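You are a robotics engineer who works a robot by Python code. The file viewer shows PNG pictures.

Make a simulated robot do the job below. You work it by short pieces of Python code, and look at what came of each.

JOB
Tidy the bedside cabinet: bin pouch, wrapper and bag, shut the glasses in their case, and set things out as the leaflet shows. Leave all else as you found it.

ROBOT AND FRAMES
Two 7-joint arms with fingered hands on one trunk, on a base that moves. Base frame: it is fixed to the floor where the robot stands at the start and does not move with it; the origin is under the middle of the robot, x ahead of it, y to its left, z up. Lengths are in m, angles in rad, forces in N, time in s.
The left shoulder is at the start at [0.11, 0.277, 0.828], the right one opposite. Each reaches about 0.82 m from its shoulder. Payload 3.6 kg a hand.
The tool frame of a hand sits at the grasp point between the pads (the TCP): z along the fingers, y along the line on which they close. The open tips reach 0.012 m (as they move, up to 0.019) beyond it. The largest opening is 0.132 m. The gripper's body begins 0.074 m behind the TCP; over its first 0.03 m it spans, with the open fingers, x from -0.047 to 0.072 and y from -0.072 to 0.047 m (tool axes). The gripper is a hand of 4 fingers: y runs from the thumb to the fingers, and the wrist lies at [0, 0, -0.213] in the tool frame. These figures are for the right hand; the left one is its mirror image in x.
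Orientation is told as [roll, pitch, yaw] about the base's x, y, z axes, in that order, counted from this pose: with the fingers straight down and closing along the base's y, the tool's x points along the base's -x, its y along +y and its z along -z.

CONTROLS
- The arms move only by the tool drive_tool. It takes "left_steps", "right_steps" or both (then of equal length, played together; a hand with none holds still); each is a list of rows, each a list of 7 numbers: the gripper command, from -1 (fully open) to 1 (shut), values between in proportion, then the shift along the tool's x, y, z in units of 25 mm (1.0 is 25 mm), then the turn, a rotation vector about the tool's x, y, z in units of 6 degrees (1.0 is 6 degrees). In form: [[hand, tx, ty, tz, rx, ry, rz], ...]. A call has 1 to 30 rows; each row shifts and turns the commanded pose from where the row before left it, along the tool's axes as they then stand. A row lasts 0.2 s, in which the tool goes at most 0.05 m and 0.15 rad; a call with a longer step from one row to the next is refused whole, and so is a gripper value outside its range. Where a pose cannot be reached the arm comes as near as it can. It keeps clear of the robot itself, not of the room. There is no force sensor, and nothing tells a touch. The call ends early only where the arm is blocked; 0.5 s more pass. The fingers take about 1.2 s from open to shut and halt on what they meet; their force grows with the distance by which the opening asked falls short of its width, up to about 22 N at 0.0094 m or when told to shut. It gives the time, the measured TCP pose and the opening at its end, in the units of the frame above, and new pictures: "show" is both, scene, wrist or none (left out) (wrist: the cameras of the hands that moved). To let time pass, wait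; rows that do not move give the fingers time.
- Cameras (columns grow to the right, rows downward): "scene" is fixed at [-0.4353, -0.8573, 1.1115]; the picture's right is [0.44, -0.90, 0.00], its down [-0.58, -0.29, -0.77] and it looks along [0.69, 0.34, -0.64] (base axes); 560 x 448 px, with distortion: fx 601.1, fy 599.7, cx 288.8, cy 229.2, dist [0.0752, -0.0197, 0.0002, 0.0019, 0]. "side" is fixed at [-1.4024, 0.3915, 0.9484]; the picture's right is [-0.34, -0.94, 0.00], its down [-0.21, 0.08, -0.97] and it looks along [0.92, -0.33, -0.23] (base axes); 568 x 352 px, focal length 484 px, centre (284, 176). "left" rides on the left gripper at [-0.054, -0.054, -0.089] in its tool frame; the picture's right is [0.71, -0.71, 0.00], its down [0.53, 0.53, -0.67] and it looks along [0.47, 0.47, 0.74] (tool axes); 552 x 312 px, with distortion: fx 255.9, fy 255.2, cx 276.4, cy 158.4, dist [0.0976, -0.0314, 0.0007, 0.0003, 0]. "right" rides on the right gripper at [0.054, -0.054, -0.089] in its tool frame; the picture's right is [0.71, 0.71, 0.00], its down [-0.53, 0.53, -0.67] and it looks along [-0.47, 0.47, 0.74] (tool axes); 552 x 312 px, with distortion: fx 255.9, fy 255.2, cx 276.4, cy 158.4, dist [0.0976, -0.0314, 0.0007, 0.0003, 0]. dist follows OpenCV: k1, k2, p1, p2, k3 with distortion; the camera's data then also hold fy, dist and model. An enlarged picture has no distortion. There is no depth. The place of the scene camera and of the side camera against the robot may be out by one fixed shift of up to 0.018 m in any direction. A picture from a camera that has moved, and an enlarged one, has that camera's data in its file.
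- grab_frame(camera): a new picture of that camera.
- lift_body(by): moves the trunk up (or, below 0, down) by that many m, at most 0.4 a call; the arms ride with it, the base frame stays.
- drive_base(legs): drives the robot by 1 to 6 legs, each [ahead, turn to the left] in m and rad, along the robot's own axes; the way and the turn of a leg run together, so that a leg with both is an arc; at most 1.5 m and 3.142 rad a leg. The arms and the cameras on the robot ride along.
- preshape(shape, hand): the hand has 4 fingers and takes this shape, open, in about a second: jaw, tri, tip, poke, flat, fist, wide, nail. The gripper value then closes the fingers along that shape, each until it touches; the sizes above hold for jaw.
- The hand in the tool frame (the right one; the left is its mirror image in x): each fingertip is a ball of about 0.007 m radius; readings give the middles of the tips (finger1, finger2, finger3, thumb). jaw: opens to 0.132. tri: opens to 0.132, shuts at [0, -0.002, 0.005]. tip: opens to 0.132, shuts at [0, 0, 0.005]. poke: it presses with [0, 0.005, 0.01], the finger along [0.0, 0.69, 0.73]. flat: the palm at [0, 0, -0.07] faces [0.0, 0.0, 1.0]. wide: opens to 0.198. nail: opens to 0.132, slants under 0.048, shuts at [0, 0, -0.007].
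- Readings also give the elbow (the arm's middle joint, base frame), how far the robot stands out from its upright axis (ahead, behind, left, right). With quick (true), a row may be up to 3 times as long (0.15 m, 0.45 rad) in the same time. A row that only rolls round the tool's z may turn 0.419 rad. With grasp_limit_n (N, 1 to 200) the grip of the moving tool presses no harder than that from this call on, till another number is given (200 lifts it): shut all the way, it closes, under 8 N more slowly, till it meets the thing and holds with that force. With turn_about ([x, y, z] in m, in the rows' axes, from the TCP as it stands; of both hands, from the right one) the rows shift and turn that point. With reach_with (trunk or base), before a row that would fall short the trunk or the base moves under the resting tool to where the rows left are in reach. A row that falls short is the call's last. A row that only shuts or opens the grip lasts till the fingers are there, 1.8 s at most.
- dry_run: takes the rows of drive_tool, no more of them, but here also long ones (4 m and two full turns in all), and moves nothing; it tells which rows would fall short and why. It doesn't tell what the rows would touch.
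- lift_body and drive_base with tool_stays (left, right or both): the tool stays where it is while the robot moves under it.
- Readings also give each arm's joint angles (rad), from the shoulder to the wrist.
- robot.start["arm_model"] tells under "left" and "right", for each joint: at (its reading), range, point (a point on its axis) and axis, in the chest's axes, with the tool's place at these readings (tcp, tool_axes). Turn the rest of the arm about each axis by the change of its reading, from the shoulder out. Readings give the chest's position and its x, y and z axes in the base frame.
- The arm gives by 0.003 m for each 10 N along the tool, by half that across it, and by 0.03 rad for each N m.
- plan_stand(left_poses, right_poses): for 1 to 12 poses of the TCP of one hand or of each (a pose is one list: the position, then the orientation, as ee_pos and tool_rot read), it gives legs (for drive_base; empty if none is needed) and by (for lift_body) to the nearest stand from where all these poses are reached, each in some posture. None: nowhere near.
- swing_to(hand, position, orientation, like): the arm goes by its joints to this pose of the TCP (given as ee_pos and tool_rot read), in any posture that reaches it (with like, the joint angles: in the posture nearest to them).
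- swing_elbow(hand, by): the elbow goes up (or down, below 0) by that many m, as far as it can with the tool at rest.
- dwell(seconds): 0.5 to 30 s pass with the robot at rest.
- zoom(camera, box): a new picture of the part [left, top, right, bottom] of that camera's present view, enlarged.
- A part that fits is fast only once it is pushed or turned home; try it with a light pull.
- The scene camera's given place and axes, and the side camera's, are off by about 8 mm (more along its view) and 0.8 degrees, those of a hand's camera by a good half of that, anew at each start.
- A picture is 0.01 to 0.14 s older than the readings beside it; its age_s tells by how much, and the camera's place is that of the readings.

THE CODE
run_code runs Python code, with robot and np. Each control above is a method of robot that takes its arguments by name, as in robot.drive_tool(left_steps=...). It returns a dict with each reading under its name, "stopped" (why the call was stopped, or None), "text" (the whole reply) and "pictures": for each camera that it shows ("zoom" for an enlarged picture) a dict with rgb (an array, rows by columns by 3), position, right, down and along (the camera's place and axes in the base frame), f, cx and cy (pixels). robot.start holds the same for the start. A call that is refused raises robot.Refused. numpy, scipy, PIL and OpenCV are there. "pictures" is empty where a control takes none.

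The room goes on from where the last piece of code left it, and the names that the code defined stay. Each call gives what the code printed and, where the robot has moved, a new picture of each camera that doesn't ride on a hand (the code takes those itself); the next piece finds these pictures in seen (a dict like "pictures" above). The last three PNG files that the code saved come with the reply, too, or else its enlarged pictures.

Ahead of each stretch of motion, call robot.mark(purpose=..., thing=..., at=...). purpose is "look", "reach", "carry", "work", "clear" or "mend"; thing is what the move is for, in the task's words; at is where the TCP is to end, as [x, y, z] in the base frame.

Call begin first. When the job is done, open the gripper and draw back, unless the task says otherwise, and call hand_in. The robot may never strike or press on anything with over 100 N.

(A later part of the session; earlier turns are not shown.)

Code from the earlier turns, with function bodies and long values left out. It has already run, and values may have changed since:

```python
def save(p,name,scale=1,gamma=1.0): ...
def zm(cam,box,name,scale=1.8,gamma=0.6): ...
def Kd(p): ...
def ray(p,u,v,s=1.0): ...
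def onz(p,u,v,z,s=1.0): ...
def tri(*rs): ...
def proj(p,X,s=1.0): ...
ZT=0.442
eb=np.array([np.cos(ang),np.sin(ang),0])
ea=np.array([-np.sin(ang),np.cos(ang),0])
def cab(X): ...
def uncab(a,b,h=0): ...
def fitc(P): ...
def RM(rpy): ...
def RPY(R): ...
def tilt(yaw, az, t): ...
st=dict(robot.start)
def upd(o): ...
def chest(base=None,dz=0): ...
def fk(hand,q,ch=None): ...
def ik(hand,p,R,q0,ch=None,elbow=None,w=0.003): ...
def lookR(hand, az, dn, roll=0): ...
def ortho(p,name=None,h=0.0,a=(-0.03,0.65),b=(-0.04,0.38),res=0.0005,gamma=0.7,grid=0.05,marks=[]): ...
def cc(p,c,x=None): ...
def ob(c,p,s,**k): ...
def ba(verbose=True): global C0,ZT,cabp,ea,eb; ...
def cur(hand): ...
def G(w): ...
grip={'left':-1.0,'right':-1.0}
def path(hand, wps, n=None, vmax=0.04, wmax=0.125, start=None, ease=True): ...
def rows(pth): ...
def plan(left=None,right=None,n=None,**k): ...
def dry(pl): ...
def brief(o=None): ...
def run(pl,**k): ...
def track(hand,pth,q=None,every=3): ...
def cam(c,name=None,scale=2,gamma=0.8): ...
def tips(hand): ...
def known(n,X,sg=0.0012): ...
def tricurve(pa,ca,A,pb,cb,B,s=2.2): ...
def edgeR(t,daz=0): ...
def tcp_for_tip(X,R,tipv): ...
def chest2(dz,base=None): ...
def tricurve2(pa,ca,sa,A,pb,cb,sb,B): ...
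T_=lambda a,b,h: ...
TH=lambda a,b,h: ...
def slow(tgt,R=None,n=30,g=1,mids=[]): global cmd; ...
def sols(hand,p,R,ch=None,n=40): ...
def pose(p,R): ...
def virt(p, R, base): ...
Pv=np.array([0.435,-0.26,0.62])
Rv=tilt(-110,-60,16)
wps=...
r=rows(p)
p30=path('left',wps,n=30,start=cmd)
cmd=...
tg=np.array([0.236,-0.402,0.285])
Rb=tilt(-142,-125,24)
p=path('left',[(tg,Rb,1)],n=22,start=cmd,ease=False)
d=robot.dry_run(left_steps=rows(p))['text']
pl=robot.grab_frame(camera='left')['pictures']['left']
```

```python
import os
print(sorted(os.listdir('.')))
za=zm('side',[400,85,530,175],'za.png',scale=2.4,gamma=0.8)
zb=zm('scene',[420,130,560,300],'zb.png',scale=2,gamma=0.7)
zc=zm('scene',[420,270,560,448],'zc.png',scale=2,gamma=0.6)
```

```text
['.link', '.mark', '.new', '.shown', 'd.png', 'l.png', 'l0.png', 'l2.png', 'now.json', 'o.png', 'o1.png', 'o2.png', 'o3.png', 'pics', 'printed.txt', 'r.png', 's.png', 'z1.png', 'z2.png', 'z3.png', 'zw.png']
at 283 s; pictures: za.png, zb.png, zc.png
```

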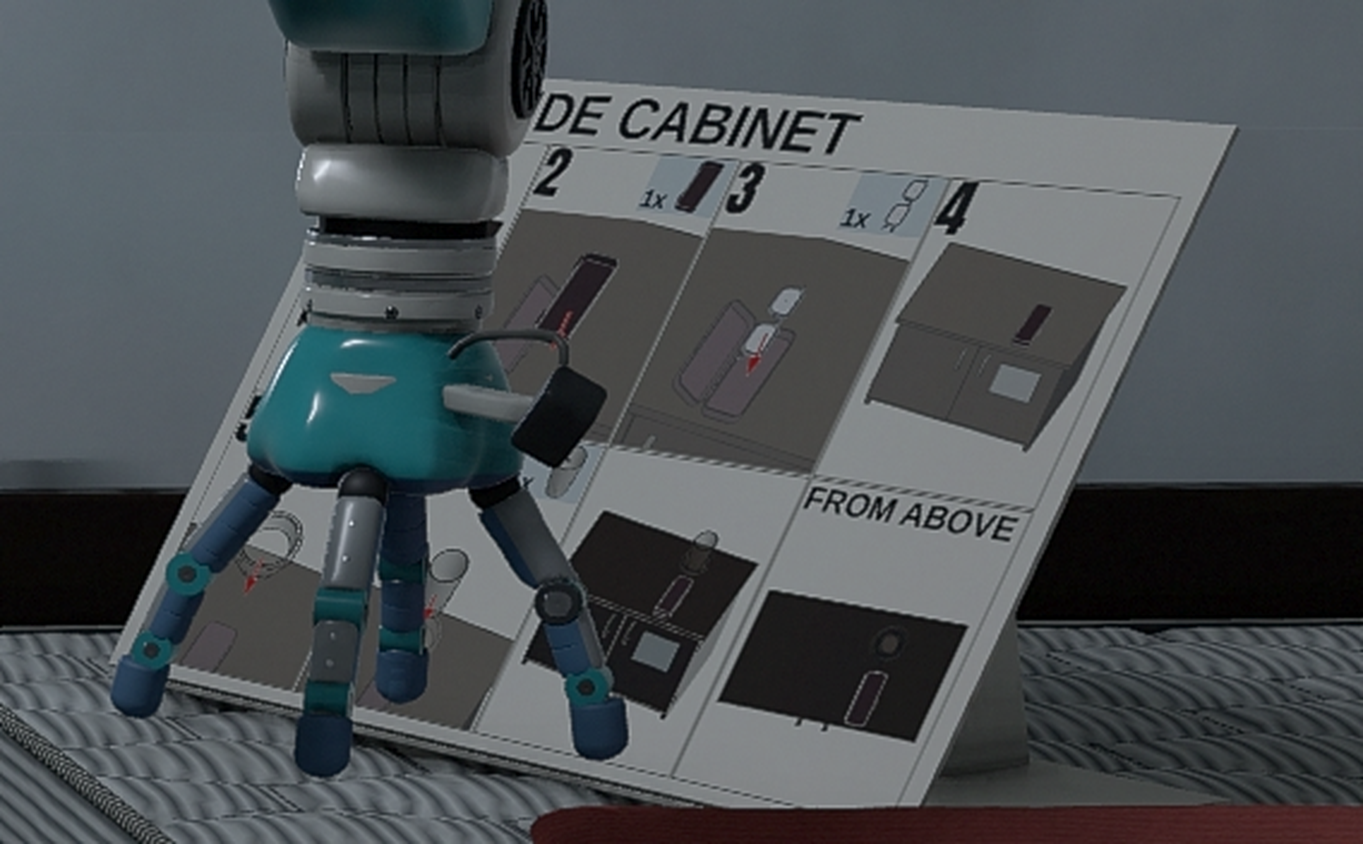

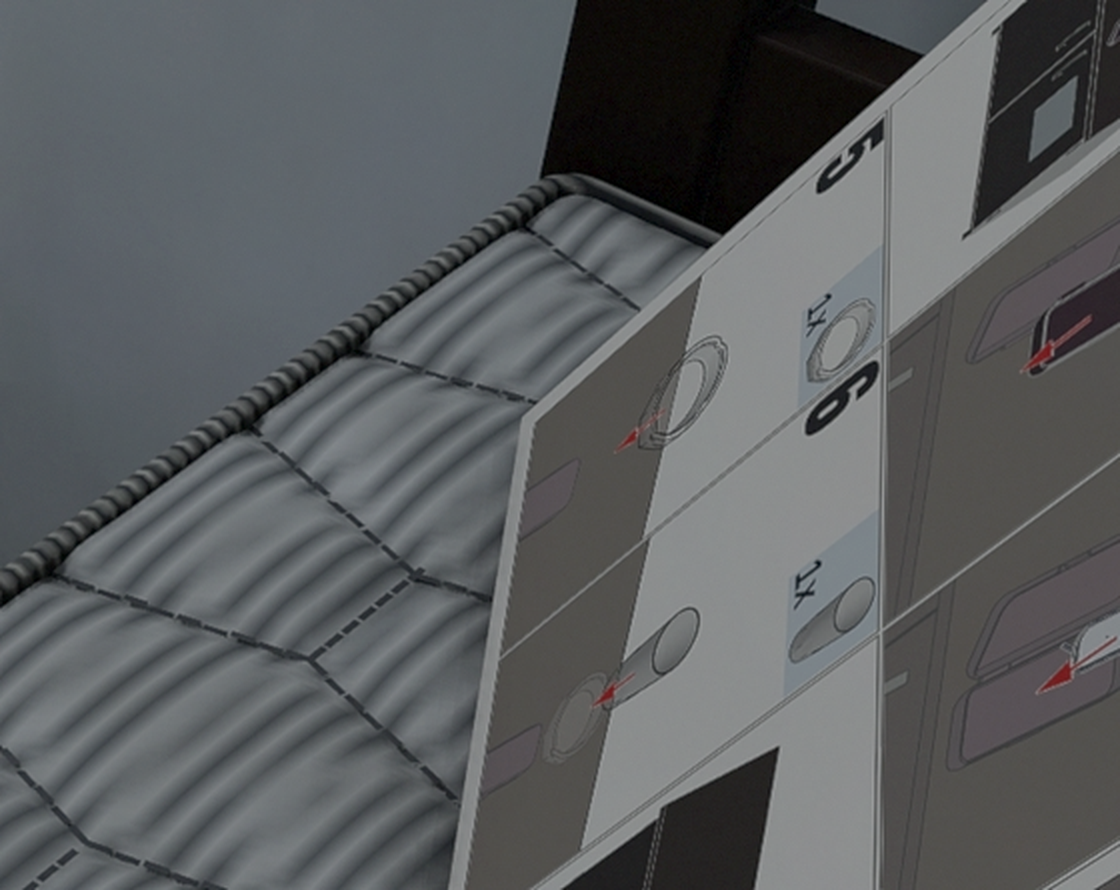

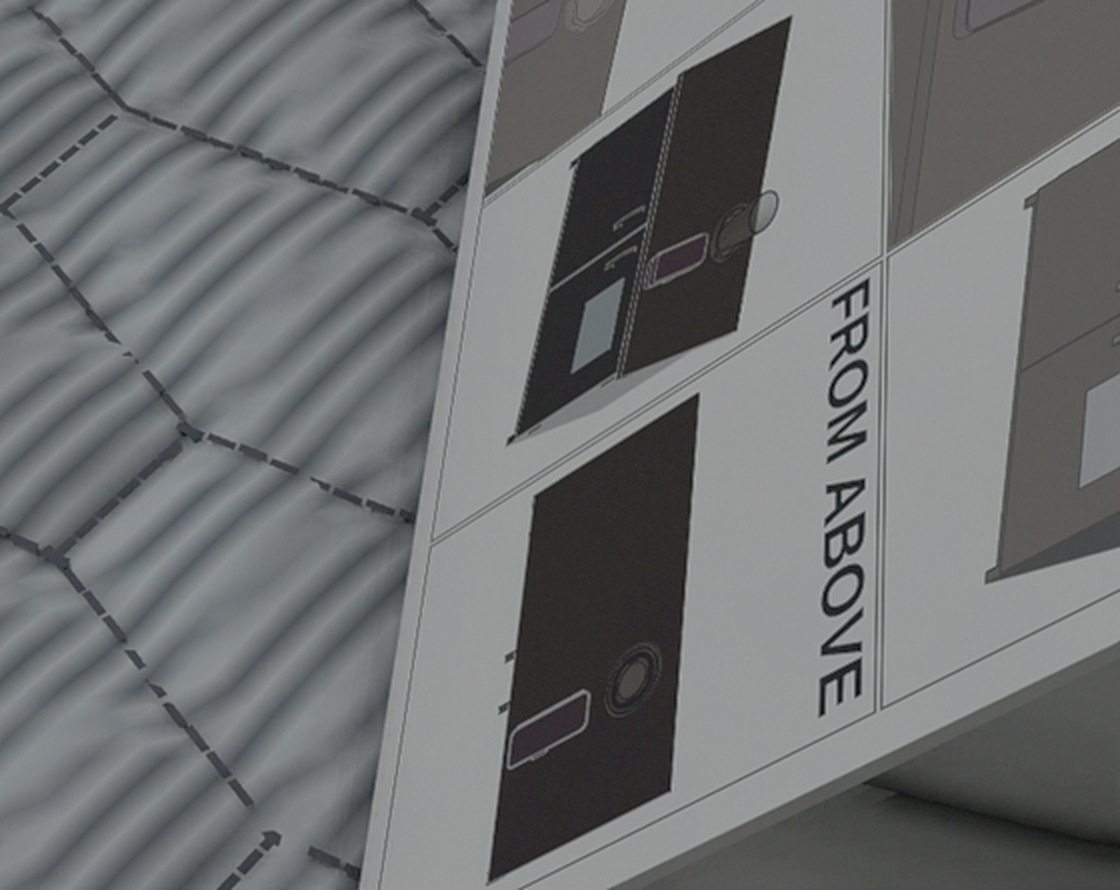

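```python
STAND=(0.124,0.01,0.0)
PL,RL=virt(uncab(0.30,0.09,0.22),tilt(-30,0,0),STAND);PR,RR=virt(uncab(0.01,0.07,0.20),tilt(26.5,0,0),STAND)
print(PL,RPY(RL),PR,RPY(RR))
pl_=plan(left=[([0.262,-0.39,0.45],tilt(-130,-115,16),-0.8),([0.34,-0.335,0.61],tilt(-108,-90,6),-0.8),(PL,RL,-0.8)],right=[([-0.03,-0.46,0.67],tilt(-38,0,0),-0.2),(PR,RR,0.6)],vmax=0.04)
dry(pl_);track('left',pl_['left'],every=4);track('right',pl_['right'],every=4)
```

```text
[ 0.4511 -0.292   0.6693] [ 0.      0.     -1.5226] [ 0.165  -0.3438  0.6493] [ 0.      0.     -0.5365]
dry 14 every row is in reach
left fingertips at the last pose, as now bent (base frame): [[0.458, -0.359, 0.665], [0.52, -0.29, 0.665], [0.452, -0.227, 0.665], [0.389, -0.296, 0.665]]
right fingertips at the last pose, as now bent (base frame): [[0.102, -0.307, 0.644], [0.202, -0.281, 0.644], [0.228, -0.381, 0.645], [0.128, -0.407, 0.645]]
0 [ 0.2335 -0.4008  0.2845] [ 1.28  0.13 -1.55  1.1  -2.26  0.73 -1.57] 0.000 0.000 [ 0.4534 -0.1386  0.6139]
4 [ 0.2533 -0.3937  0.415 ] [ 1.47  0.3  -1.42  1.52 -2.17  1.14 -1.27] 0.000 0.000 [ 0.5048 -0.1595  0.6774]
8 [ 0.3011 -0.3611  0.5537] [ 1.66  0.48 -1.24  1.8  -1.89  1.5  -0.96] 0.000 0.000 [ 0.5494 -0.1628  0.7565]
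12 [ 0.4004 -0.3094  0.6508] [ 1.74  0.78 -1.06  1.93 -1.58  1.72 -0.72] 0.000 0.000 [ 0.6127 -0.1112  0.8141]
14 [ 0.4511 -0.292   0.6693] [ 1.73  0.92 -1.03  1.92 -1.49  1.76 -0.71] 0.000 0.000 [ 0.6367 -0.077   0.8267]
0 [-0.183  -0.5334  0.6467] [ 0.93  2.33 -0.98  2.13  2.07 -1.07 -1.63] 0.000 0.000 [-0.329  -0.3245  0.9898]
4 [-0.0868 -0.489   0.6661] [ 0.93  2.19 -0.65  2.33  1.99 -1.22 -1.26] 0.000 0.000 [-0.3275 -0.3566  0.9671]
8 [ 0.0219 -0.4316  0.669 ] [ 1.26  1.54 -0.58  2.44  1.82 -1.69 -0.68] 0.000 0.000 [-0.2607 -0.478   0.8397]
12 [ 0.127  -0.3686  0.6579] [ 1.54  1.01 -0.83  2.38  1.71 -1.82 -0.31] 0.000 0.000 [-0.1045 -0.525   0.7952]
14 [ 0.165  -0.3438  0.6493] [ 1.6   0.85 -0.92  2.31  1.65 -1.83 -0.24] 0.000 0.000 [-0.0509 -0.5212  0.7867]
at 283 s; pictures: scene, side
```

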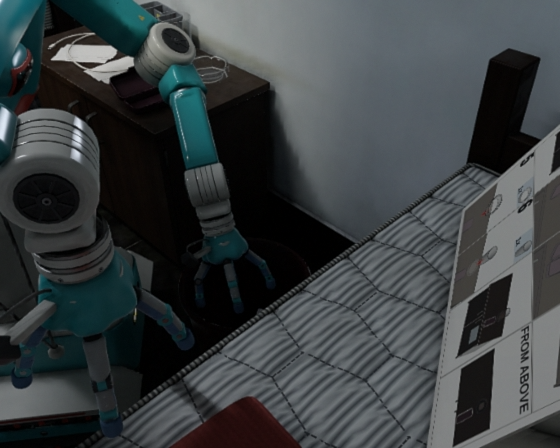

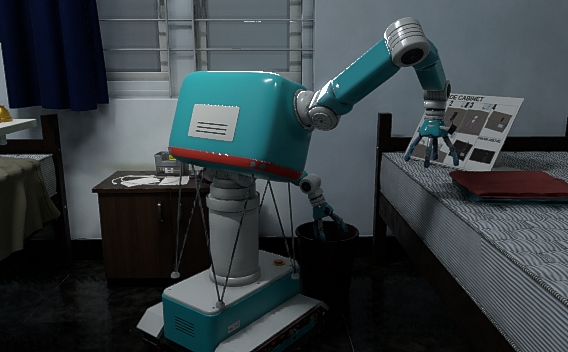

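```python
pl_=plan(left=[([0.262,-0.39,0.45],tilt(-130,-115,16),-0.8),([0.34,-0.335,0.61],tilt(-108,-90,6),-0.8),(PL,RL,-0.8)],right=[([-0.03,-0.46,0.67],tilt(-38,0,0),-1),(PR,RR,-1)],vmax=0.04)
robot.mark(purpose='clear',thing='bag',at=[float(v) for v in PL])
o=run(pl_)
if not o['stopped']:
    robot.mark(purpose='reach',thing='case',at=[float(v) for v in uncab(0.11,0.09,0.015)])
    o=upd(robot.drive_base(legs=[[-0.035,1.0],[0.095,0]]));brief(o)
    pl=robot.grab_frame(camera='left')['pictures']['left'];save(pl,'l.png',2,0.7)
    pr=robot.grab_frame(camera='right')['pictures']['right'];save(pr,'r.png',2,0.7)
```

```text
left err mm [ 1.2446 -0.4889 -0.8327] deg 0.23
right err mm [ 1.1753 -1.3577 -1.0327] deg 0.40
left [ 0.4523 -0.2925  0.6685] cab [-0.1646  0.0878  0.2192] rot [-0.003, 0.001, -1.525] w 0.1183 q [1.714, 0.916, -1.023, 1.916, -1.501, 1.758, -0.716] el [0.6373, -0.0766, 0.8286]
right [ 0.1662 -0.3452  0.6483] cab [-0.3055 -0.1667  0.199 ] rot [-0.005, 0.002, -0.541] w 0.132 q [1.674, 0.892, -1.016, 2.313, 1.663, -1.738, -0.248] el [-0.0557, -0.5245, 0.8125]
t 286.4 base [0.0769, 0.0358, -0.997] chest [0.1132, -0.026, 0.813]
left [0.6143 0.1374 0.6681] cab [0.2945 0.1047 0.2188] rot [-0.003, 0.002, -0.534] w 0.1183 q [1.712, 0.92, -1.023, 1.92, -1.503, 1.756, -0.716] el [0.5384, 0.4074, 0.828]
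right [ 0.5    -0.1311  0.6477] cab [0.0036 0.0817 0.1984] rot [-0.005, -0.002, 0.451] w 0.132 q [1.676, 0.888, -1.016, 2.314, 1.662, -1.738, -0.243] el [0.5274, -0.4151, 0.8127]
t 290.6 base [0.1377, 0.0007, -0.008] chest [0.206, -0.0013, 0.8123]
at 291 s; pictures: scene, side, l.png, r.png
```

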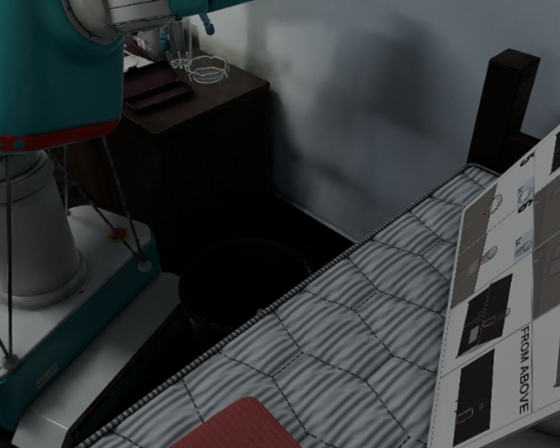

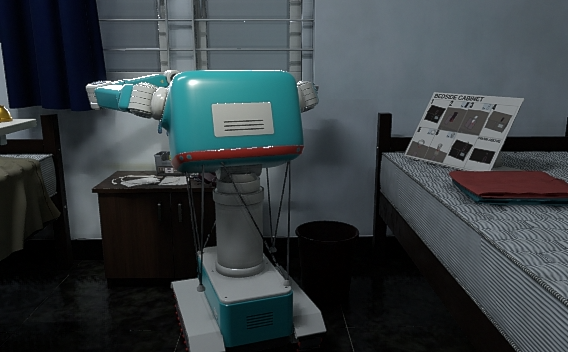

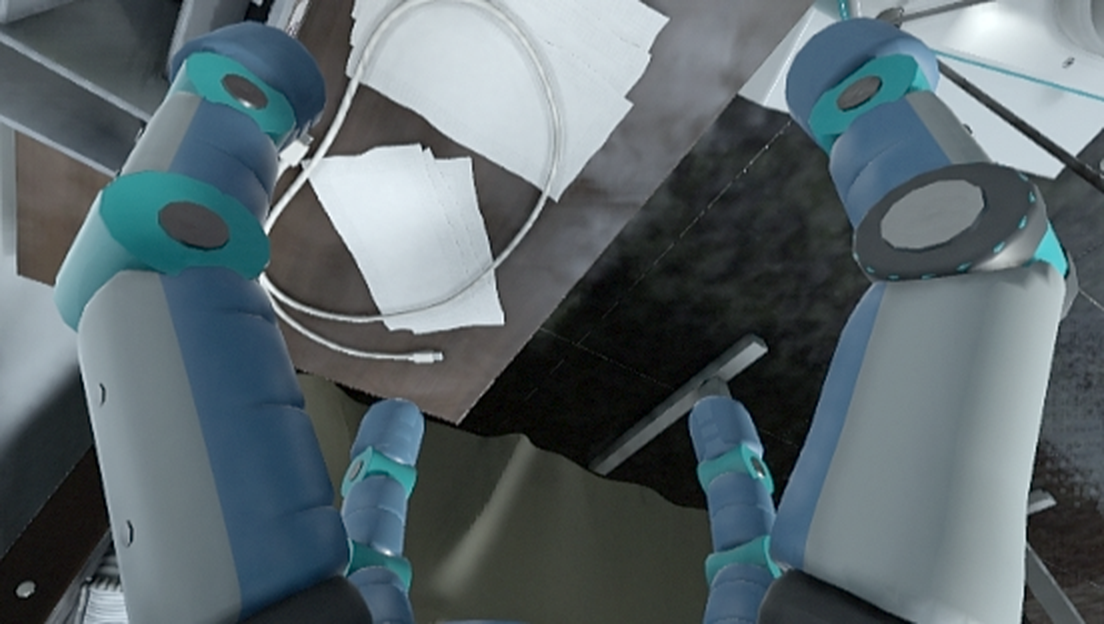

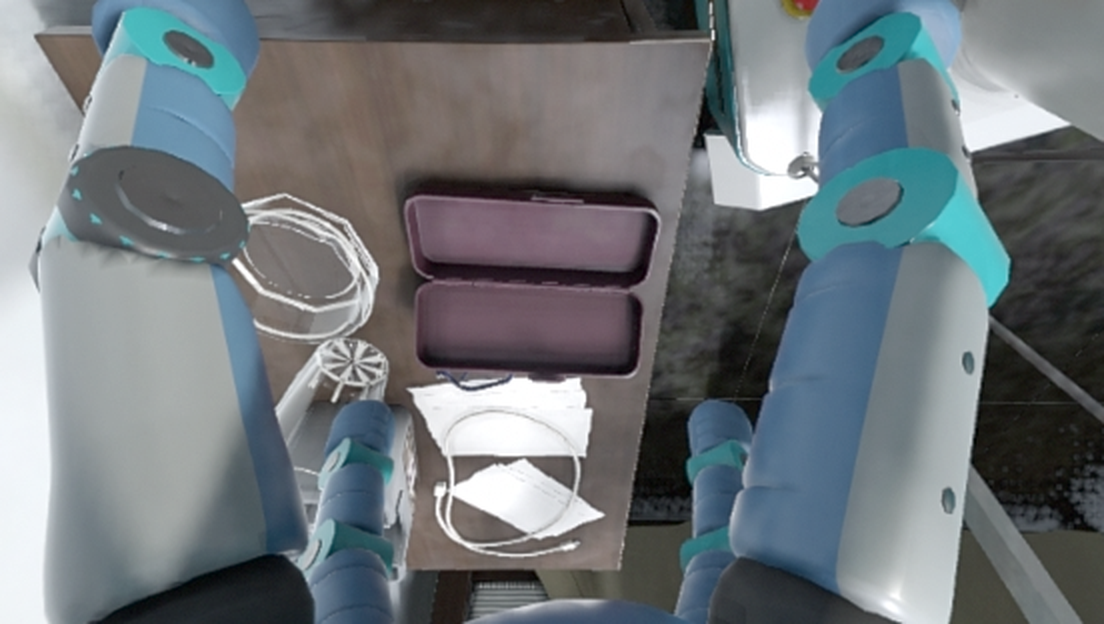

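```python
PR1=cc(pr,'right');PL1=cc(pl,'left')
zr=zm('right',[105,75,345,215],'zr.png',scale=2.6,gamma=0.8);ZR1=cc(zr,'right')
ortho(PR1,'o.png',h=0.0,a=(-0.03,0.42),b=(-0.03,0.36),res=0.0004,grid=0.05)
z1=zm('scene',[115,25,245,115],'z1.png',scale=2.2,gamma=0.55);ZS1=cc(z1,'scene')
```

```text
at 291 s; pictures: zr.png, o.png, z1.png
```

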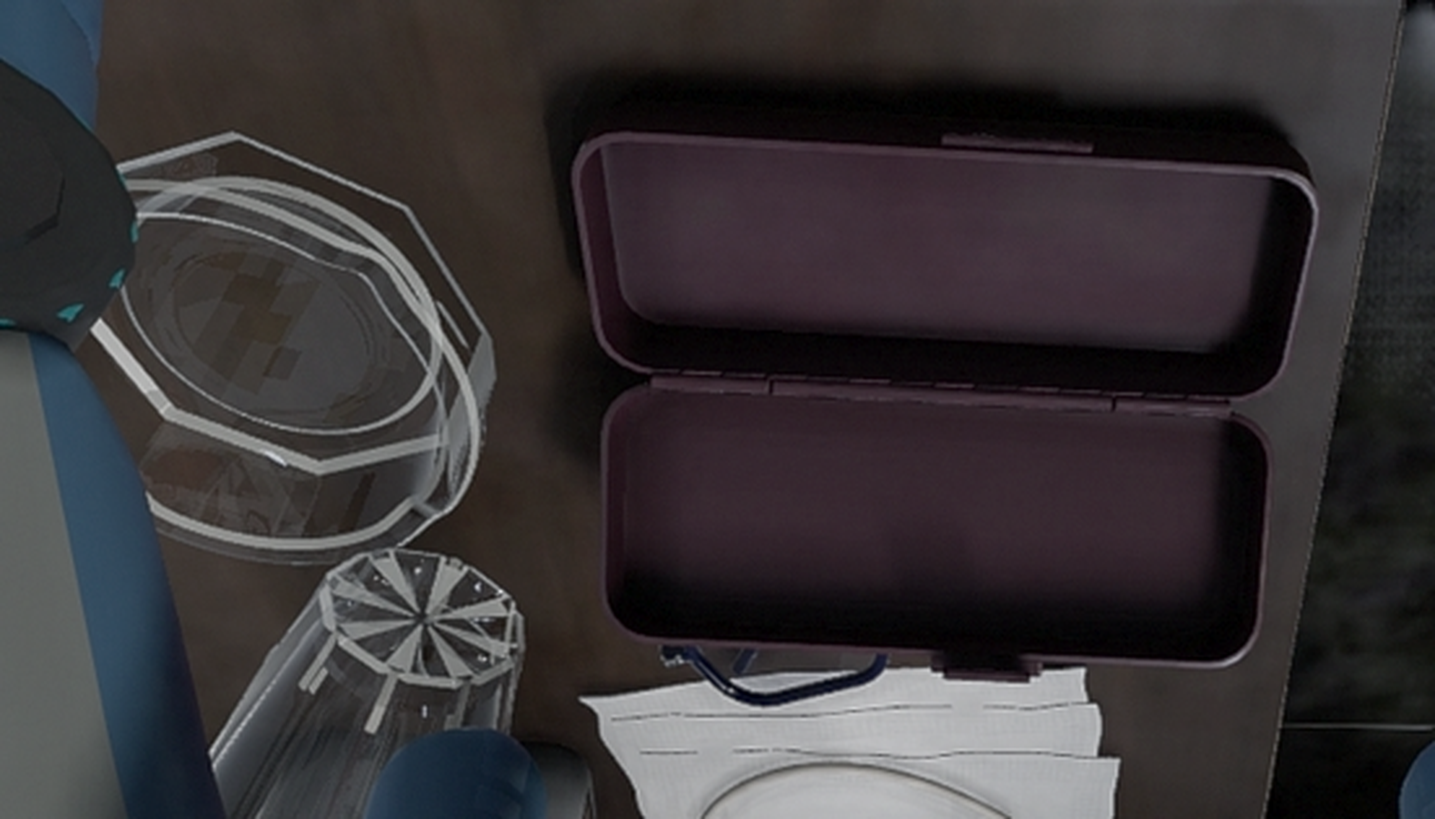

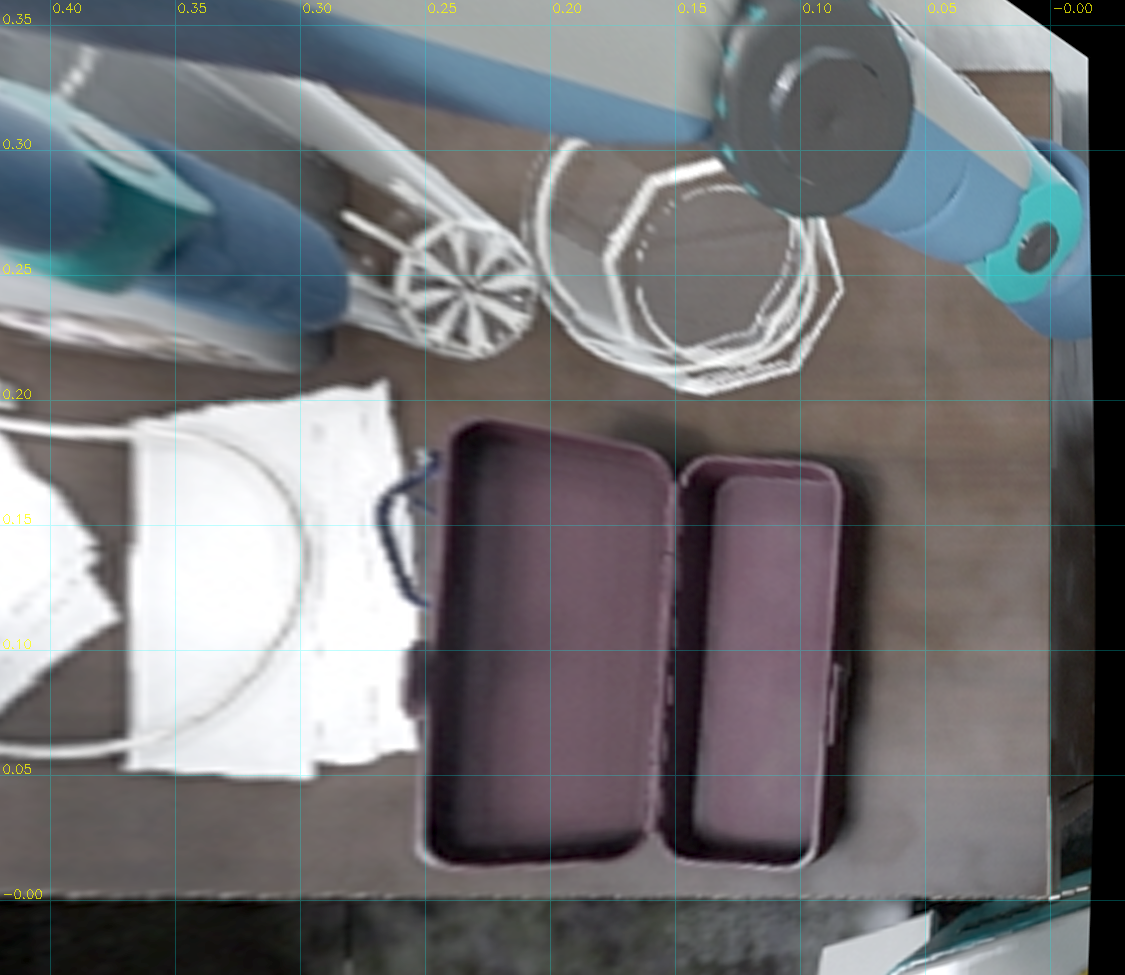

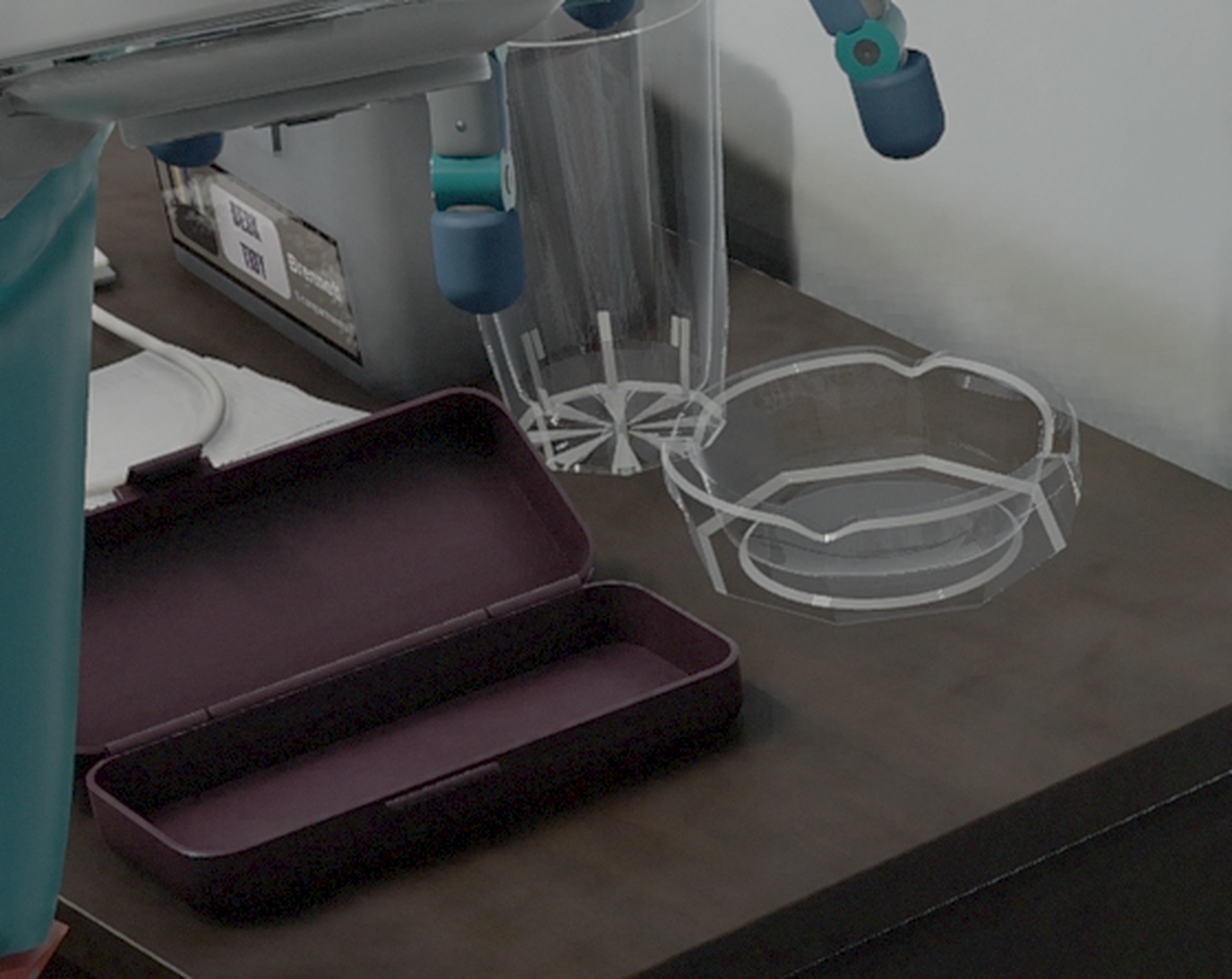

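```python
F={}
for n_,a_,b_ in [('gapB',(771,388),(487,611)),('gapF',(1114,405),(209,714)),('hB',(652,382),(583,577)),('hF',(1228,408),(107,750)),('catchB',(943,139),(498,765)),('catchF',(1091,149),(387,805)),('tabB',(945,676),(198,445)),('tabF',(1029,680),(129,468)),('tumb',(421,617),(619,424)),('floorBL',(637,316),(630,642))]:
    X,e=tri(ray(ZR1,*a_,2.6),ray(ZS1,*b_,2.2));F[n_]=X;print(n_,cab(X),np.round(e,4))
rimR=[(700,137),(900,149),(1150,165),(1260,173),(1300,190),(1315,225),(1298,310),(1285,365),(1250,396),(1000,386),(650,368),(605,345),(590,280),(577,190),(585,155),(615,135)]
for hh in (0.018,0.02,0.022):
    print(hh);print(np.array([cab(onz(ZR1,*uv,ZT+hh,2.6))[:2] for uv in rimR]).T.round(4))
    print(np.array([cab(onz(ZS1,*uv,ZT+hh,2.2))[:2] for uv in [(300,825),(600,717),(700,678),(736,655),(700,623),(650,592),(90,780),(140,824),(200,855)]]).T.round(4))
```

```text
gapB [0.1382 0.1337 0.0195] [0.0005 0.0005]
gapF [0.1438 0.0563 0.0188] [0.0001 0.0001]
hB [0.1354 0.1604 0.0201] [0.0001 0.0001]
hF [0.146  0.0298 0.0182] [0.0008 0.0008]
catchB [0.0781 0.0925 0.0158] [0.0006 0.0006]
catchF [0.0806 0.0628 0.0158] [0.0007 0.0007]
tabB [0.1935 0.0951 0.0574] [0.0007 0.0007]
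tabF [0.1941 0.0758 0.0579] [0.0005 0.0005]
tumb [0.233  0.2437 0.0009] [0.0011 0.0011]
floorBL [0.1291 0.1665 0.0027] [0.0006 0.0006]
0.018
[[0.0756 0.0785 0.0825 0.0845 0.0885 0.0968 0.1182 0.1331 0.1419 0.1386 0.133  0.1266 0.1093 0.0874 0.0794 0.075 ]
 [0.1412 0.1015 0.0514 0.029  0.0205 0.0164 0.0174 0.0185 0.0255 0.0823 0.1608 0.1698 0.1697 0.1681 0.1649 0.158 ]]
[[0.0845 0.0771 0.0757 0.0789 0.0986 0.1206 0.138  0.1116 0.0893]
 [0.0408 0.1212 0.15   0.1634 0.1676 0.1693 0.0189 0.0152 0.0166]]
0.02
[[0.0745 0.0774 0.0814 0.0834 0.0873 0.0956 0.1168 0.1316 0.1403 0.1371 0.1315 0.1251 0.108  0.0862 0.0783 0.0739]
 [0.1407 0.1013 0.0515 0.0294 0.0209 0.0169 0.0178 0.019  0.0259 0.0823 0.1602 0.1691 0.1691 0.1674 0.1643 0.1574]]
[[0.0812 0.0738 0.0724 0.0756 0.0952 0.1172 0.1345 0.1082 0.0859]
 [0.0389 0.119  0.1477 0.1611 0.1653 0.167  0.0171 0.0134 0.0148]]
0.022
[[0.0734 0.0763 0.0802 0.0822 0.0861 0.0943 0.1154 0.1301 0.1387 0.1355 0.13   0.1236 0.1067 0.085  0.0771 0.0728]
 [0.1402 0.1012 0.0517 0.0298 0.0213 0.0173 0.0183 0.0194 0.0263 0.0822 0.1596 0.1684 0.1684 0.1668 0.1636 0.1568]]
[[0.0779 0.0705 0.0692 0.0723 0.0919 0.1138 0.131  0.1048 0.0826]
 [0.037  0.1168 0.1455 0.1588 0.163  0.1647 0.0153 0.0116 0.0129]]
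at 291 s; pictures: none, as the robot has not moved
```

```python
CMD={}
def go(left=None,right=None,check=True,**k):
    # like plan+run, but from the commanded poses kept in CMD
    W={h:w for h,w in dict(left=left,right=right).items() if w}
    lim=k.pop('grasp_limit_n',None);n=k.pop('n',None)
    S={h:CMD.get(h) or cur(h) for h in W}
    if n is None: n=max(len(path(h,w,start=S[h],**k)[0])-1 for h,w in W.items())
    P={h:path(h,w,n=n,start=S[h],**k) for h,w in W.items()}
    if check:
        d=robot.dry_run(**{h+'_steps':rows(p) for h,p in P.items()})['text']
        if 'fall short' in d: print('NOT RUN',d);return None
    o=run(P,**({'grasp_limit_n':lim} if lim else {}))
    for h,p in P.items(): CMD[h]=cur(h) if o['stopped'] else (p[0][-1],p[1][-1])
    return o
def shut(hand,g=1,lim=None):
    o=upd(robot.drive_tool(**{hand+'_steps':[[g,0,0,0,0,0,0]]},**({'grasp_limit_n':lim} if lim else {})));grip[hand]=g
    print(hand,'w',st[hand+'_grip_width'],st[hand+'_fingertips'],o['stopped'],cab(cur(hand)[0]));return o
CMD['left']=cur('left');CMD['right']=cur('right')
Rc=tilt(22.2,0,0);gc=G(0.036)
robot.mark(purpose='reach',thing='case',at=[float(v) for v in uncab(0.077,0.108,0.0175)])
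o=go(right=[(uncab(0.07,0.105,0.09),Rc,gc),(uncab(0.077,0.108,0.045),Rc,gc)],vmax=0.03)
print([cab(t) for t in tips('right')])
pr=robot.grab_frame(camera='right')['pictures']['right'];save(pr,'r.png',2,0.7);PR2=cc(pr,'right')
ortho(PR2,'o.png',h=0.0195,a=(0.03,0.30),b=(-0.01,0.22),res=0.00025,grid=0.02)
```

```text
right err mm [ 1.0228  3.8994 -2.8327] deg 0.36
left [0.6146 0.1375 0.6686] cab [0.2947 0.1049 0.2193] rot [-0.006, 0.001, -0.532] w 0.1183 q [1.712, 0.92, -1.021, 1.92, -1.501, 1.758, -0.716] el [0.5384, 0.4074, 0.828]
right [ 0.5493 -0.066   0.4915] cab [0.081  0.1077 0.0422] rot [-0.003, 0.003, 0.392] w 0.0442 q [1.489, 0.618, -1.29, 1.946, 1.239, -1.559, -0.344] el [0.5356, -0.3538, 0.7249]
t 292.4 base [0.1378, 0.0008, -0.008] chest [0.2059, -0.0015, 0.8124]
[array([0.0639, 0.087 , 0.0378]), array([0.1014, 0.0903, 0.0373]), array([0.0993, 0.128 , 0.0376]), array([0.0576, 0.1287, 0.0374])]
at 292 s; pictures: scene, side, r.png, o.png
```

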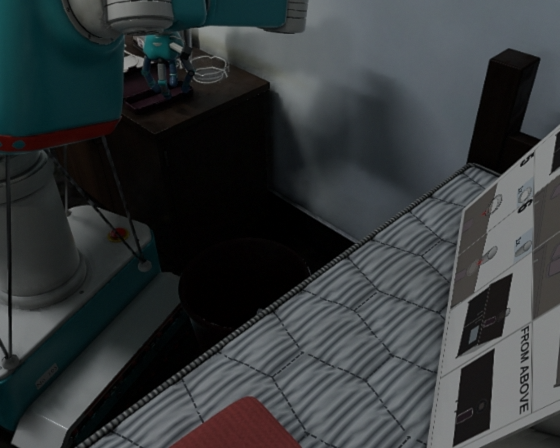

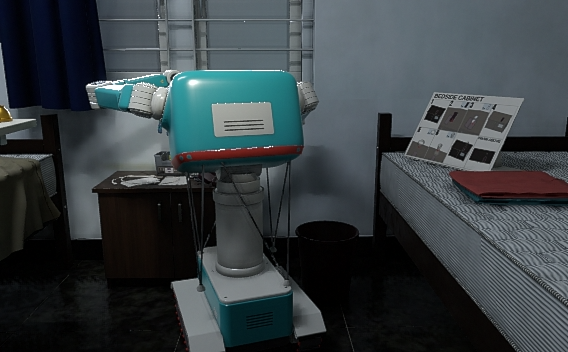

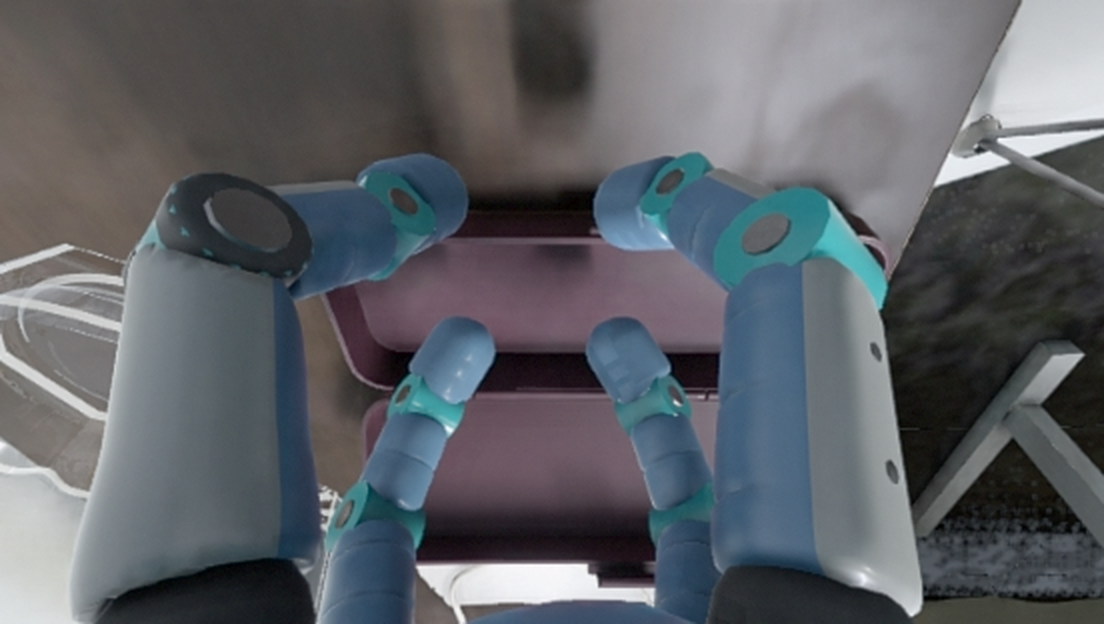

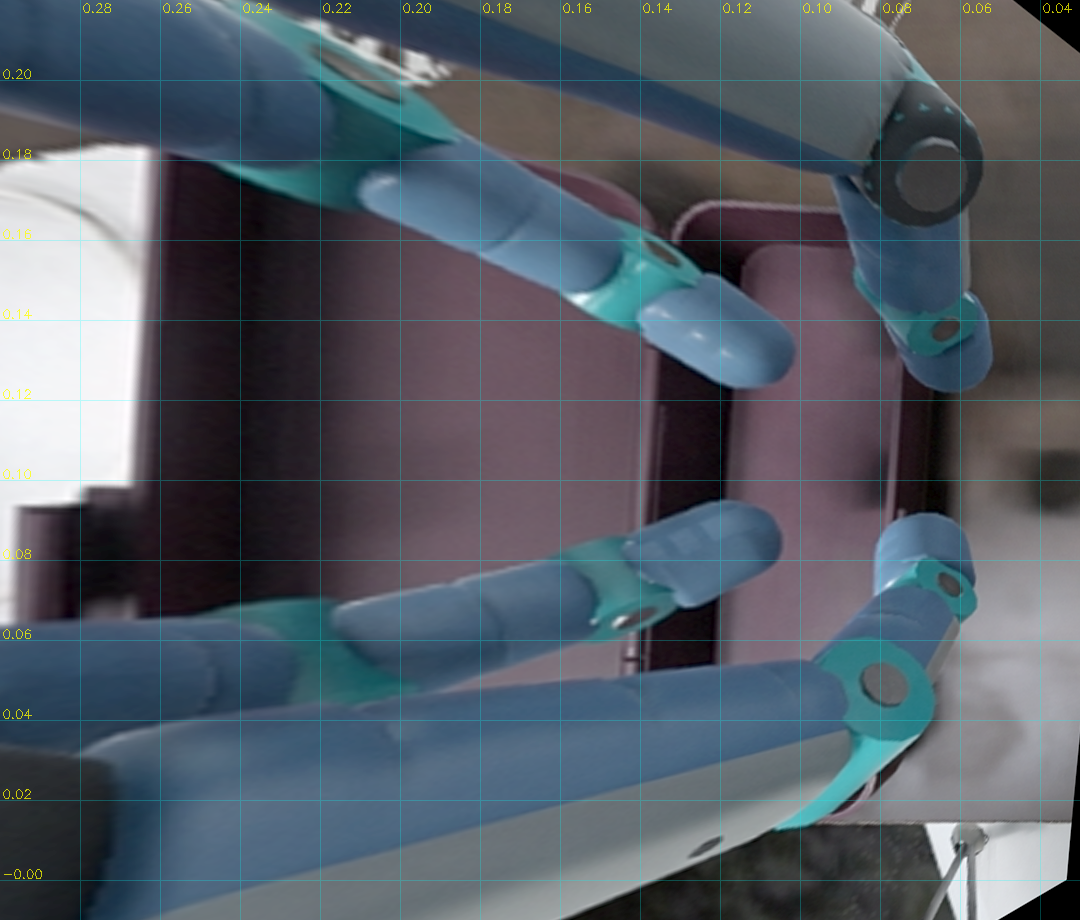

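```python
def rel(hand,tgt): return np.array(tgt,float)+(CMD[hand][0]-cur(hand)[0])
o=go(right=[(rel('right',uncab(0.0768,0.108,0.0185)),Rc,gc)],vmax=0.008)
print([cab(t) for t in tips('right')])
shut('right',1,8)
pr=robot.grab_frame(camera='right')['pictures']['right'];save(pr,'r.png',2,0.7)
z1=zm('scene',[115,25,245,115],'z1.png',scale=2.2,gamma=0.55)
```

```text
right err mm [ 1.4091  1.5885 -1.9653] deg 0.36
left [0.6144 0.1373 0.6679] cab [0.2945 0.1048 0.2186] rot [-0.003, 0.001, -0.531] w 0.1183 q [1.71, 0.92, -1.021, 1.92, -1.503, 1.756, -0.714] el [0.5358, 0.4105, 0.8255]
right [ 0.5486 -0.0724  0.4687] cab [0.0747 0.1091 0.0194] rot [-0.003, 0.003, 0.392] w 0.037 q [1.45, 0.621, -1.319, 1.929, 1.192, -1.524, -0.365] el [0.5275, -0.3585, 0.7087]
t 293.9 base [0.1378, 0.0007, -0.008] chest [0.2059, -0.0015, 0.8124]
[array([0.0581, 0.0907, 0.0151]), array([0.0933, 0.093 , 0.0144]), array([0.0903, 0.1271, 0.0147]), array([0.0557, 0.1255, 0.014 ])]
right w 0.0029 [[0.0085, -0.0003, 0.0062], [0.0005, 0.0114, 0.0068], [-0.0104, 0.0004, 0.0055], [-0.0008, -0.0081, 0.0066]] None [0.0748 0.109  0.0196]
at 296 s; pictures: scene, side, r.png, z1.png
```

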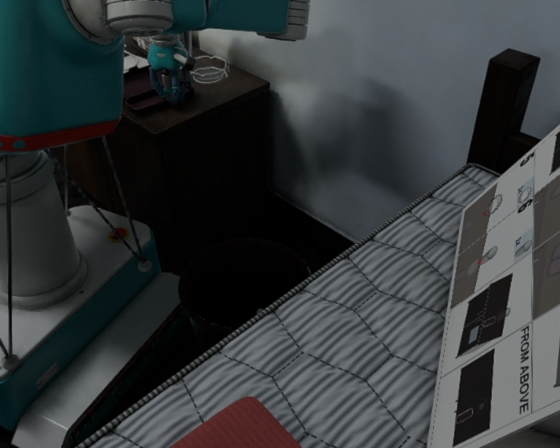

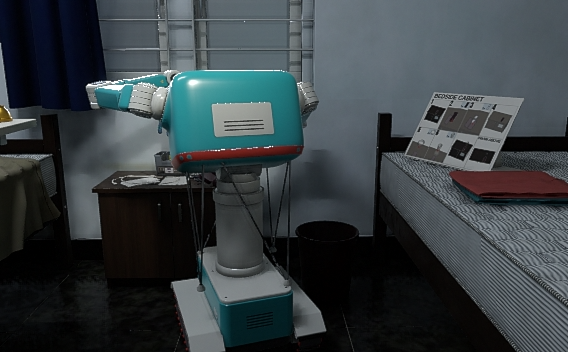

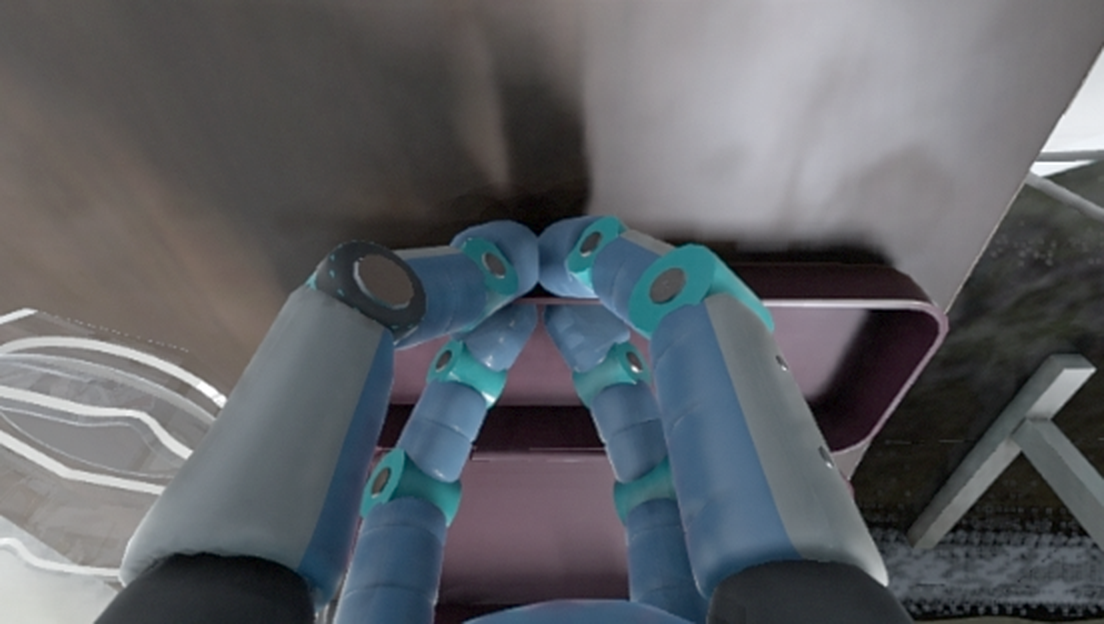

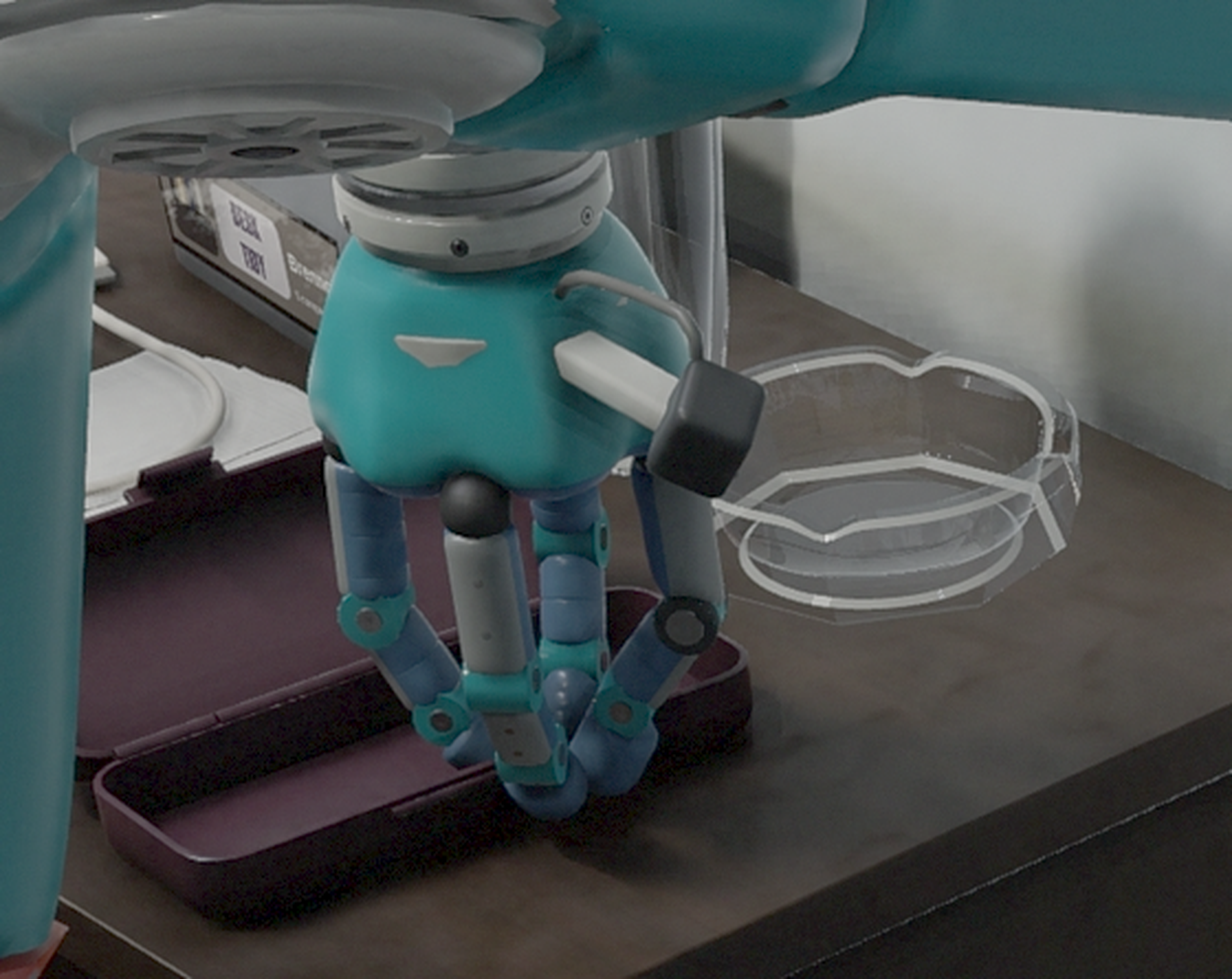

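```python
robot.mark(purpose='reach',thing='glasses',at=[float(v) for v in uncab(0.215,0.10,0.025)])
o=upd(robot.preshape(shape='tip',hand='left'));grip['left']=-1
gl=G(0.07)
Rc2=tilt(26.5,0,0)
o=go(right=[(CMD['right'][0]-0.053*ea-0.004*eb+[0,0,0.0005],Rc2,1)],left=[(uncab(0.225,0.085,0.15),tilt(-12,0,0),gl)],n=9)
print([cab(t) for t in tips('left')])
pl=robot.grab_frame(camera='left')['pictures']['left'];save(pl,'l.png',2,0.7);PL2=cc(pl,'left')
pr=robot.grab_frame(camera='right')['pictures']['right'];save(pr,'r.png',2,0.7)
z1=zm('scene',[115,25,245,125],'z1.png',scale=2.2,gamma=0.55)
```

```text
left err mm [ 1.2564 -1.1306 -1.3327] deg 0.28
right err mm [1.4583 1.3641 0.1347] deg 0.32
left [0.5748 0.0766 0.598 ] cab [0.2243 0.0866 0.1487] rot [-0.003, 0.003, -0.207] w 0.0712 q [1.648, 0.731, -1.134, 1.976, -1.656, 1.676, -0.194] el [0.5491, 0.3617, 0.7846]
right [ 0.528  -0.1216  0.4713] cab [0.0215 0.1052 0.022 ] rot [-0.003, 0.003, 0.459] w 0.0018 q [1.401, 0.782, -1.325, 2.101, 1.18, -1.508, -0.417] el [0.5126, -0.4076, 0.7195]
t 298.8 base [0.1378, 0.0007, -0.008] chest [0.2058, -0.0015, 0.8124]
[array([0.2348, 0.1801, 0.1556]), array([0.2649, 0.0822, 0.1437]), array([ 0.2135, -0.0069,  0.1562]), array([0.1809, 0.092 , 0.1441])]
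at 299 s; pictures: scene, side, l.png, r.png, z1.png
```

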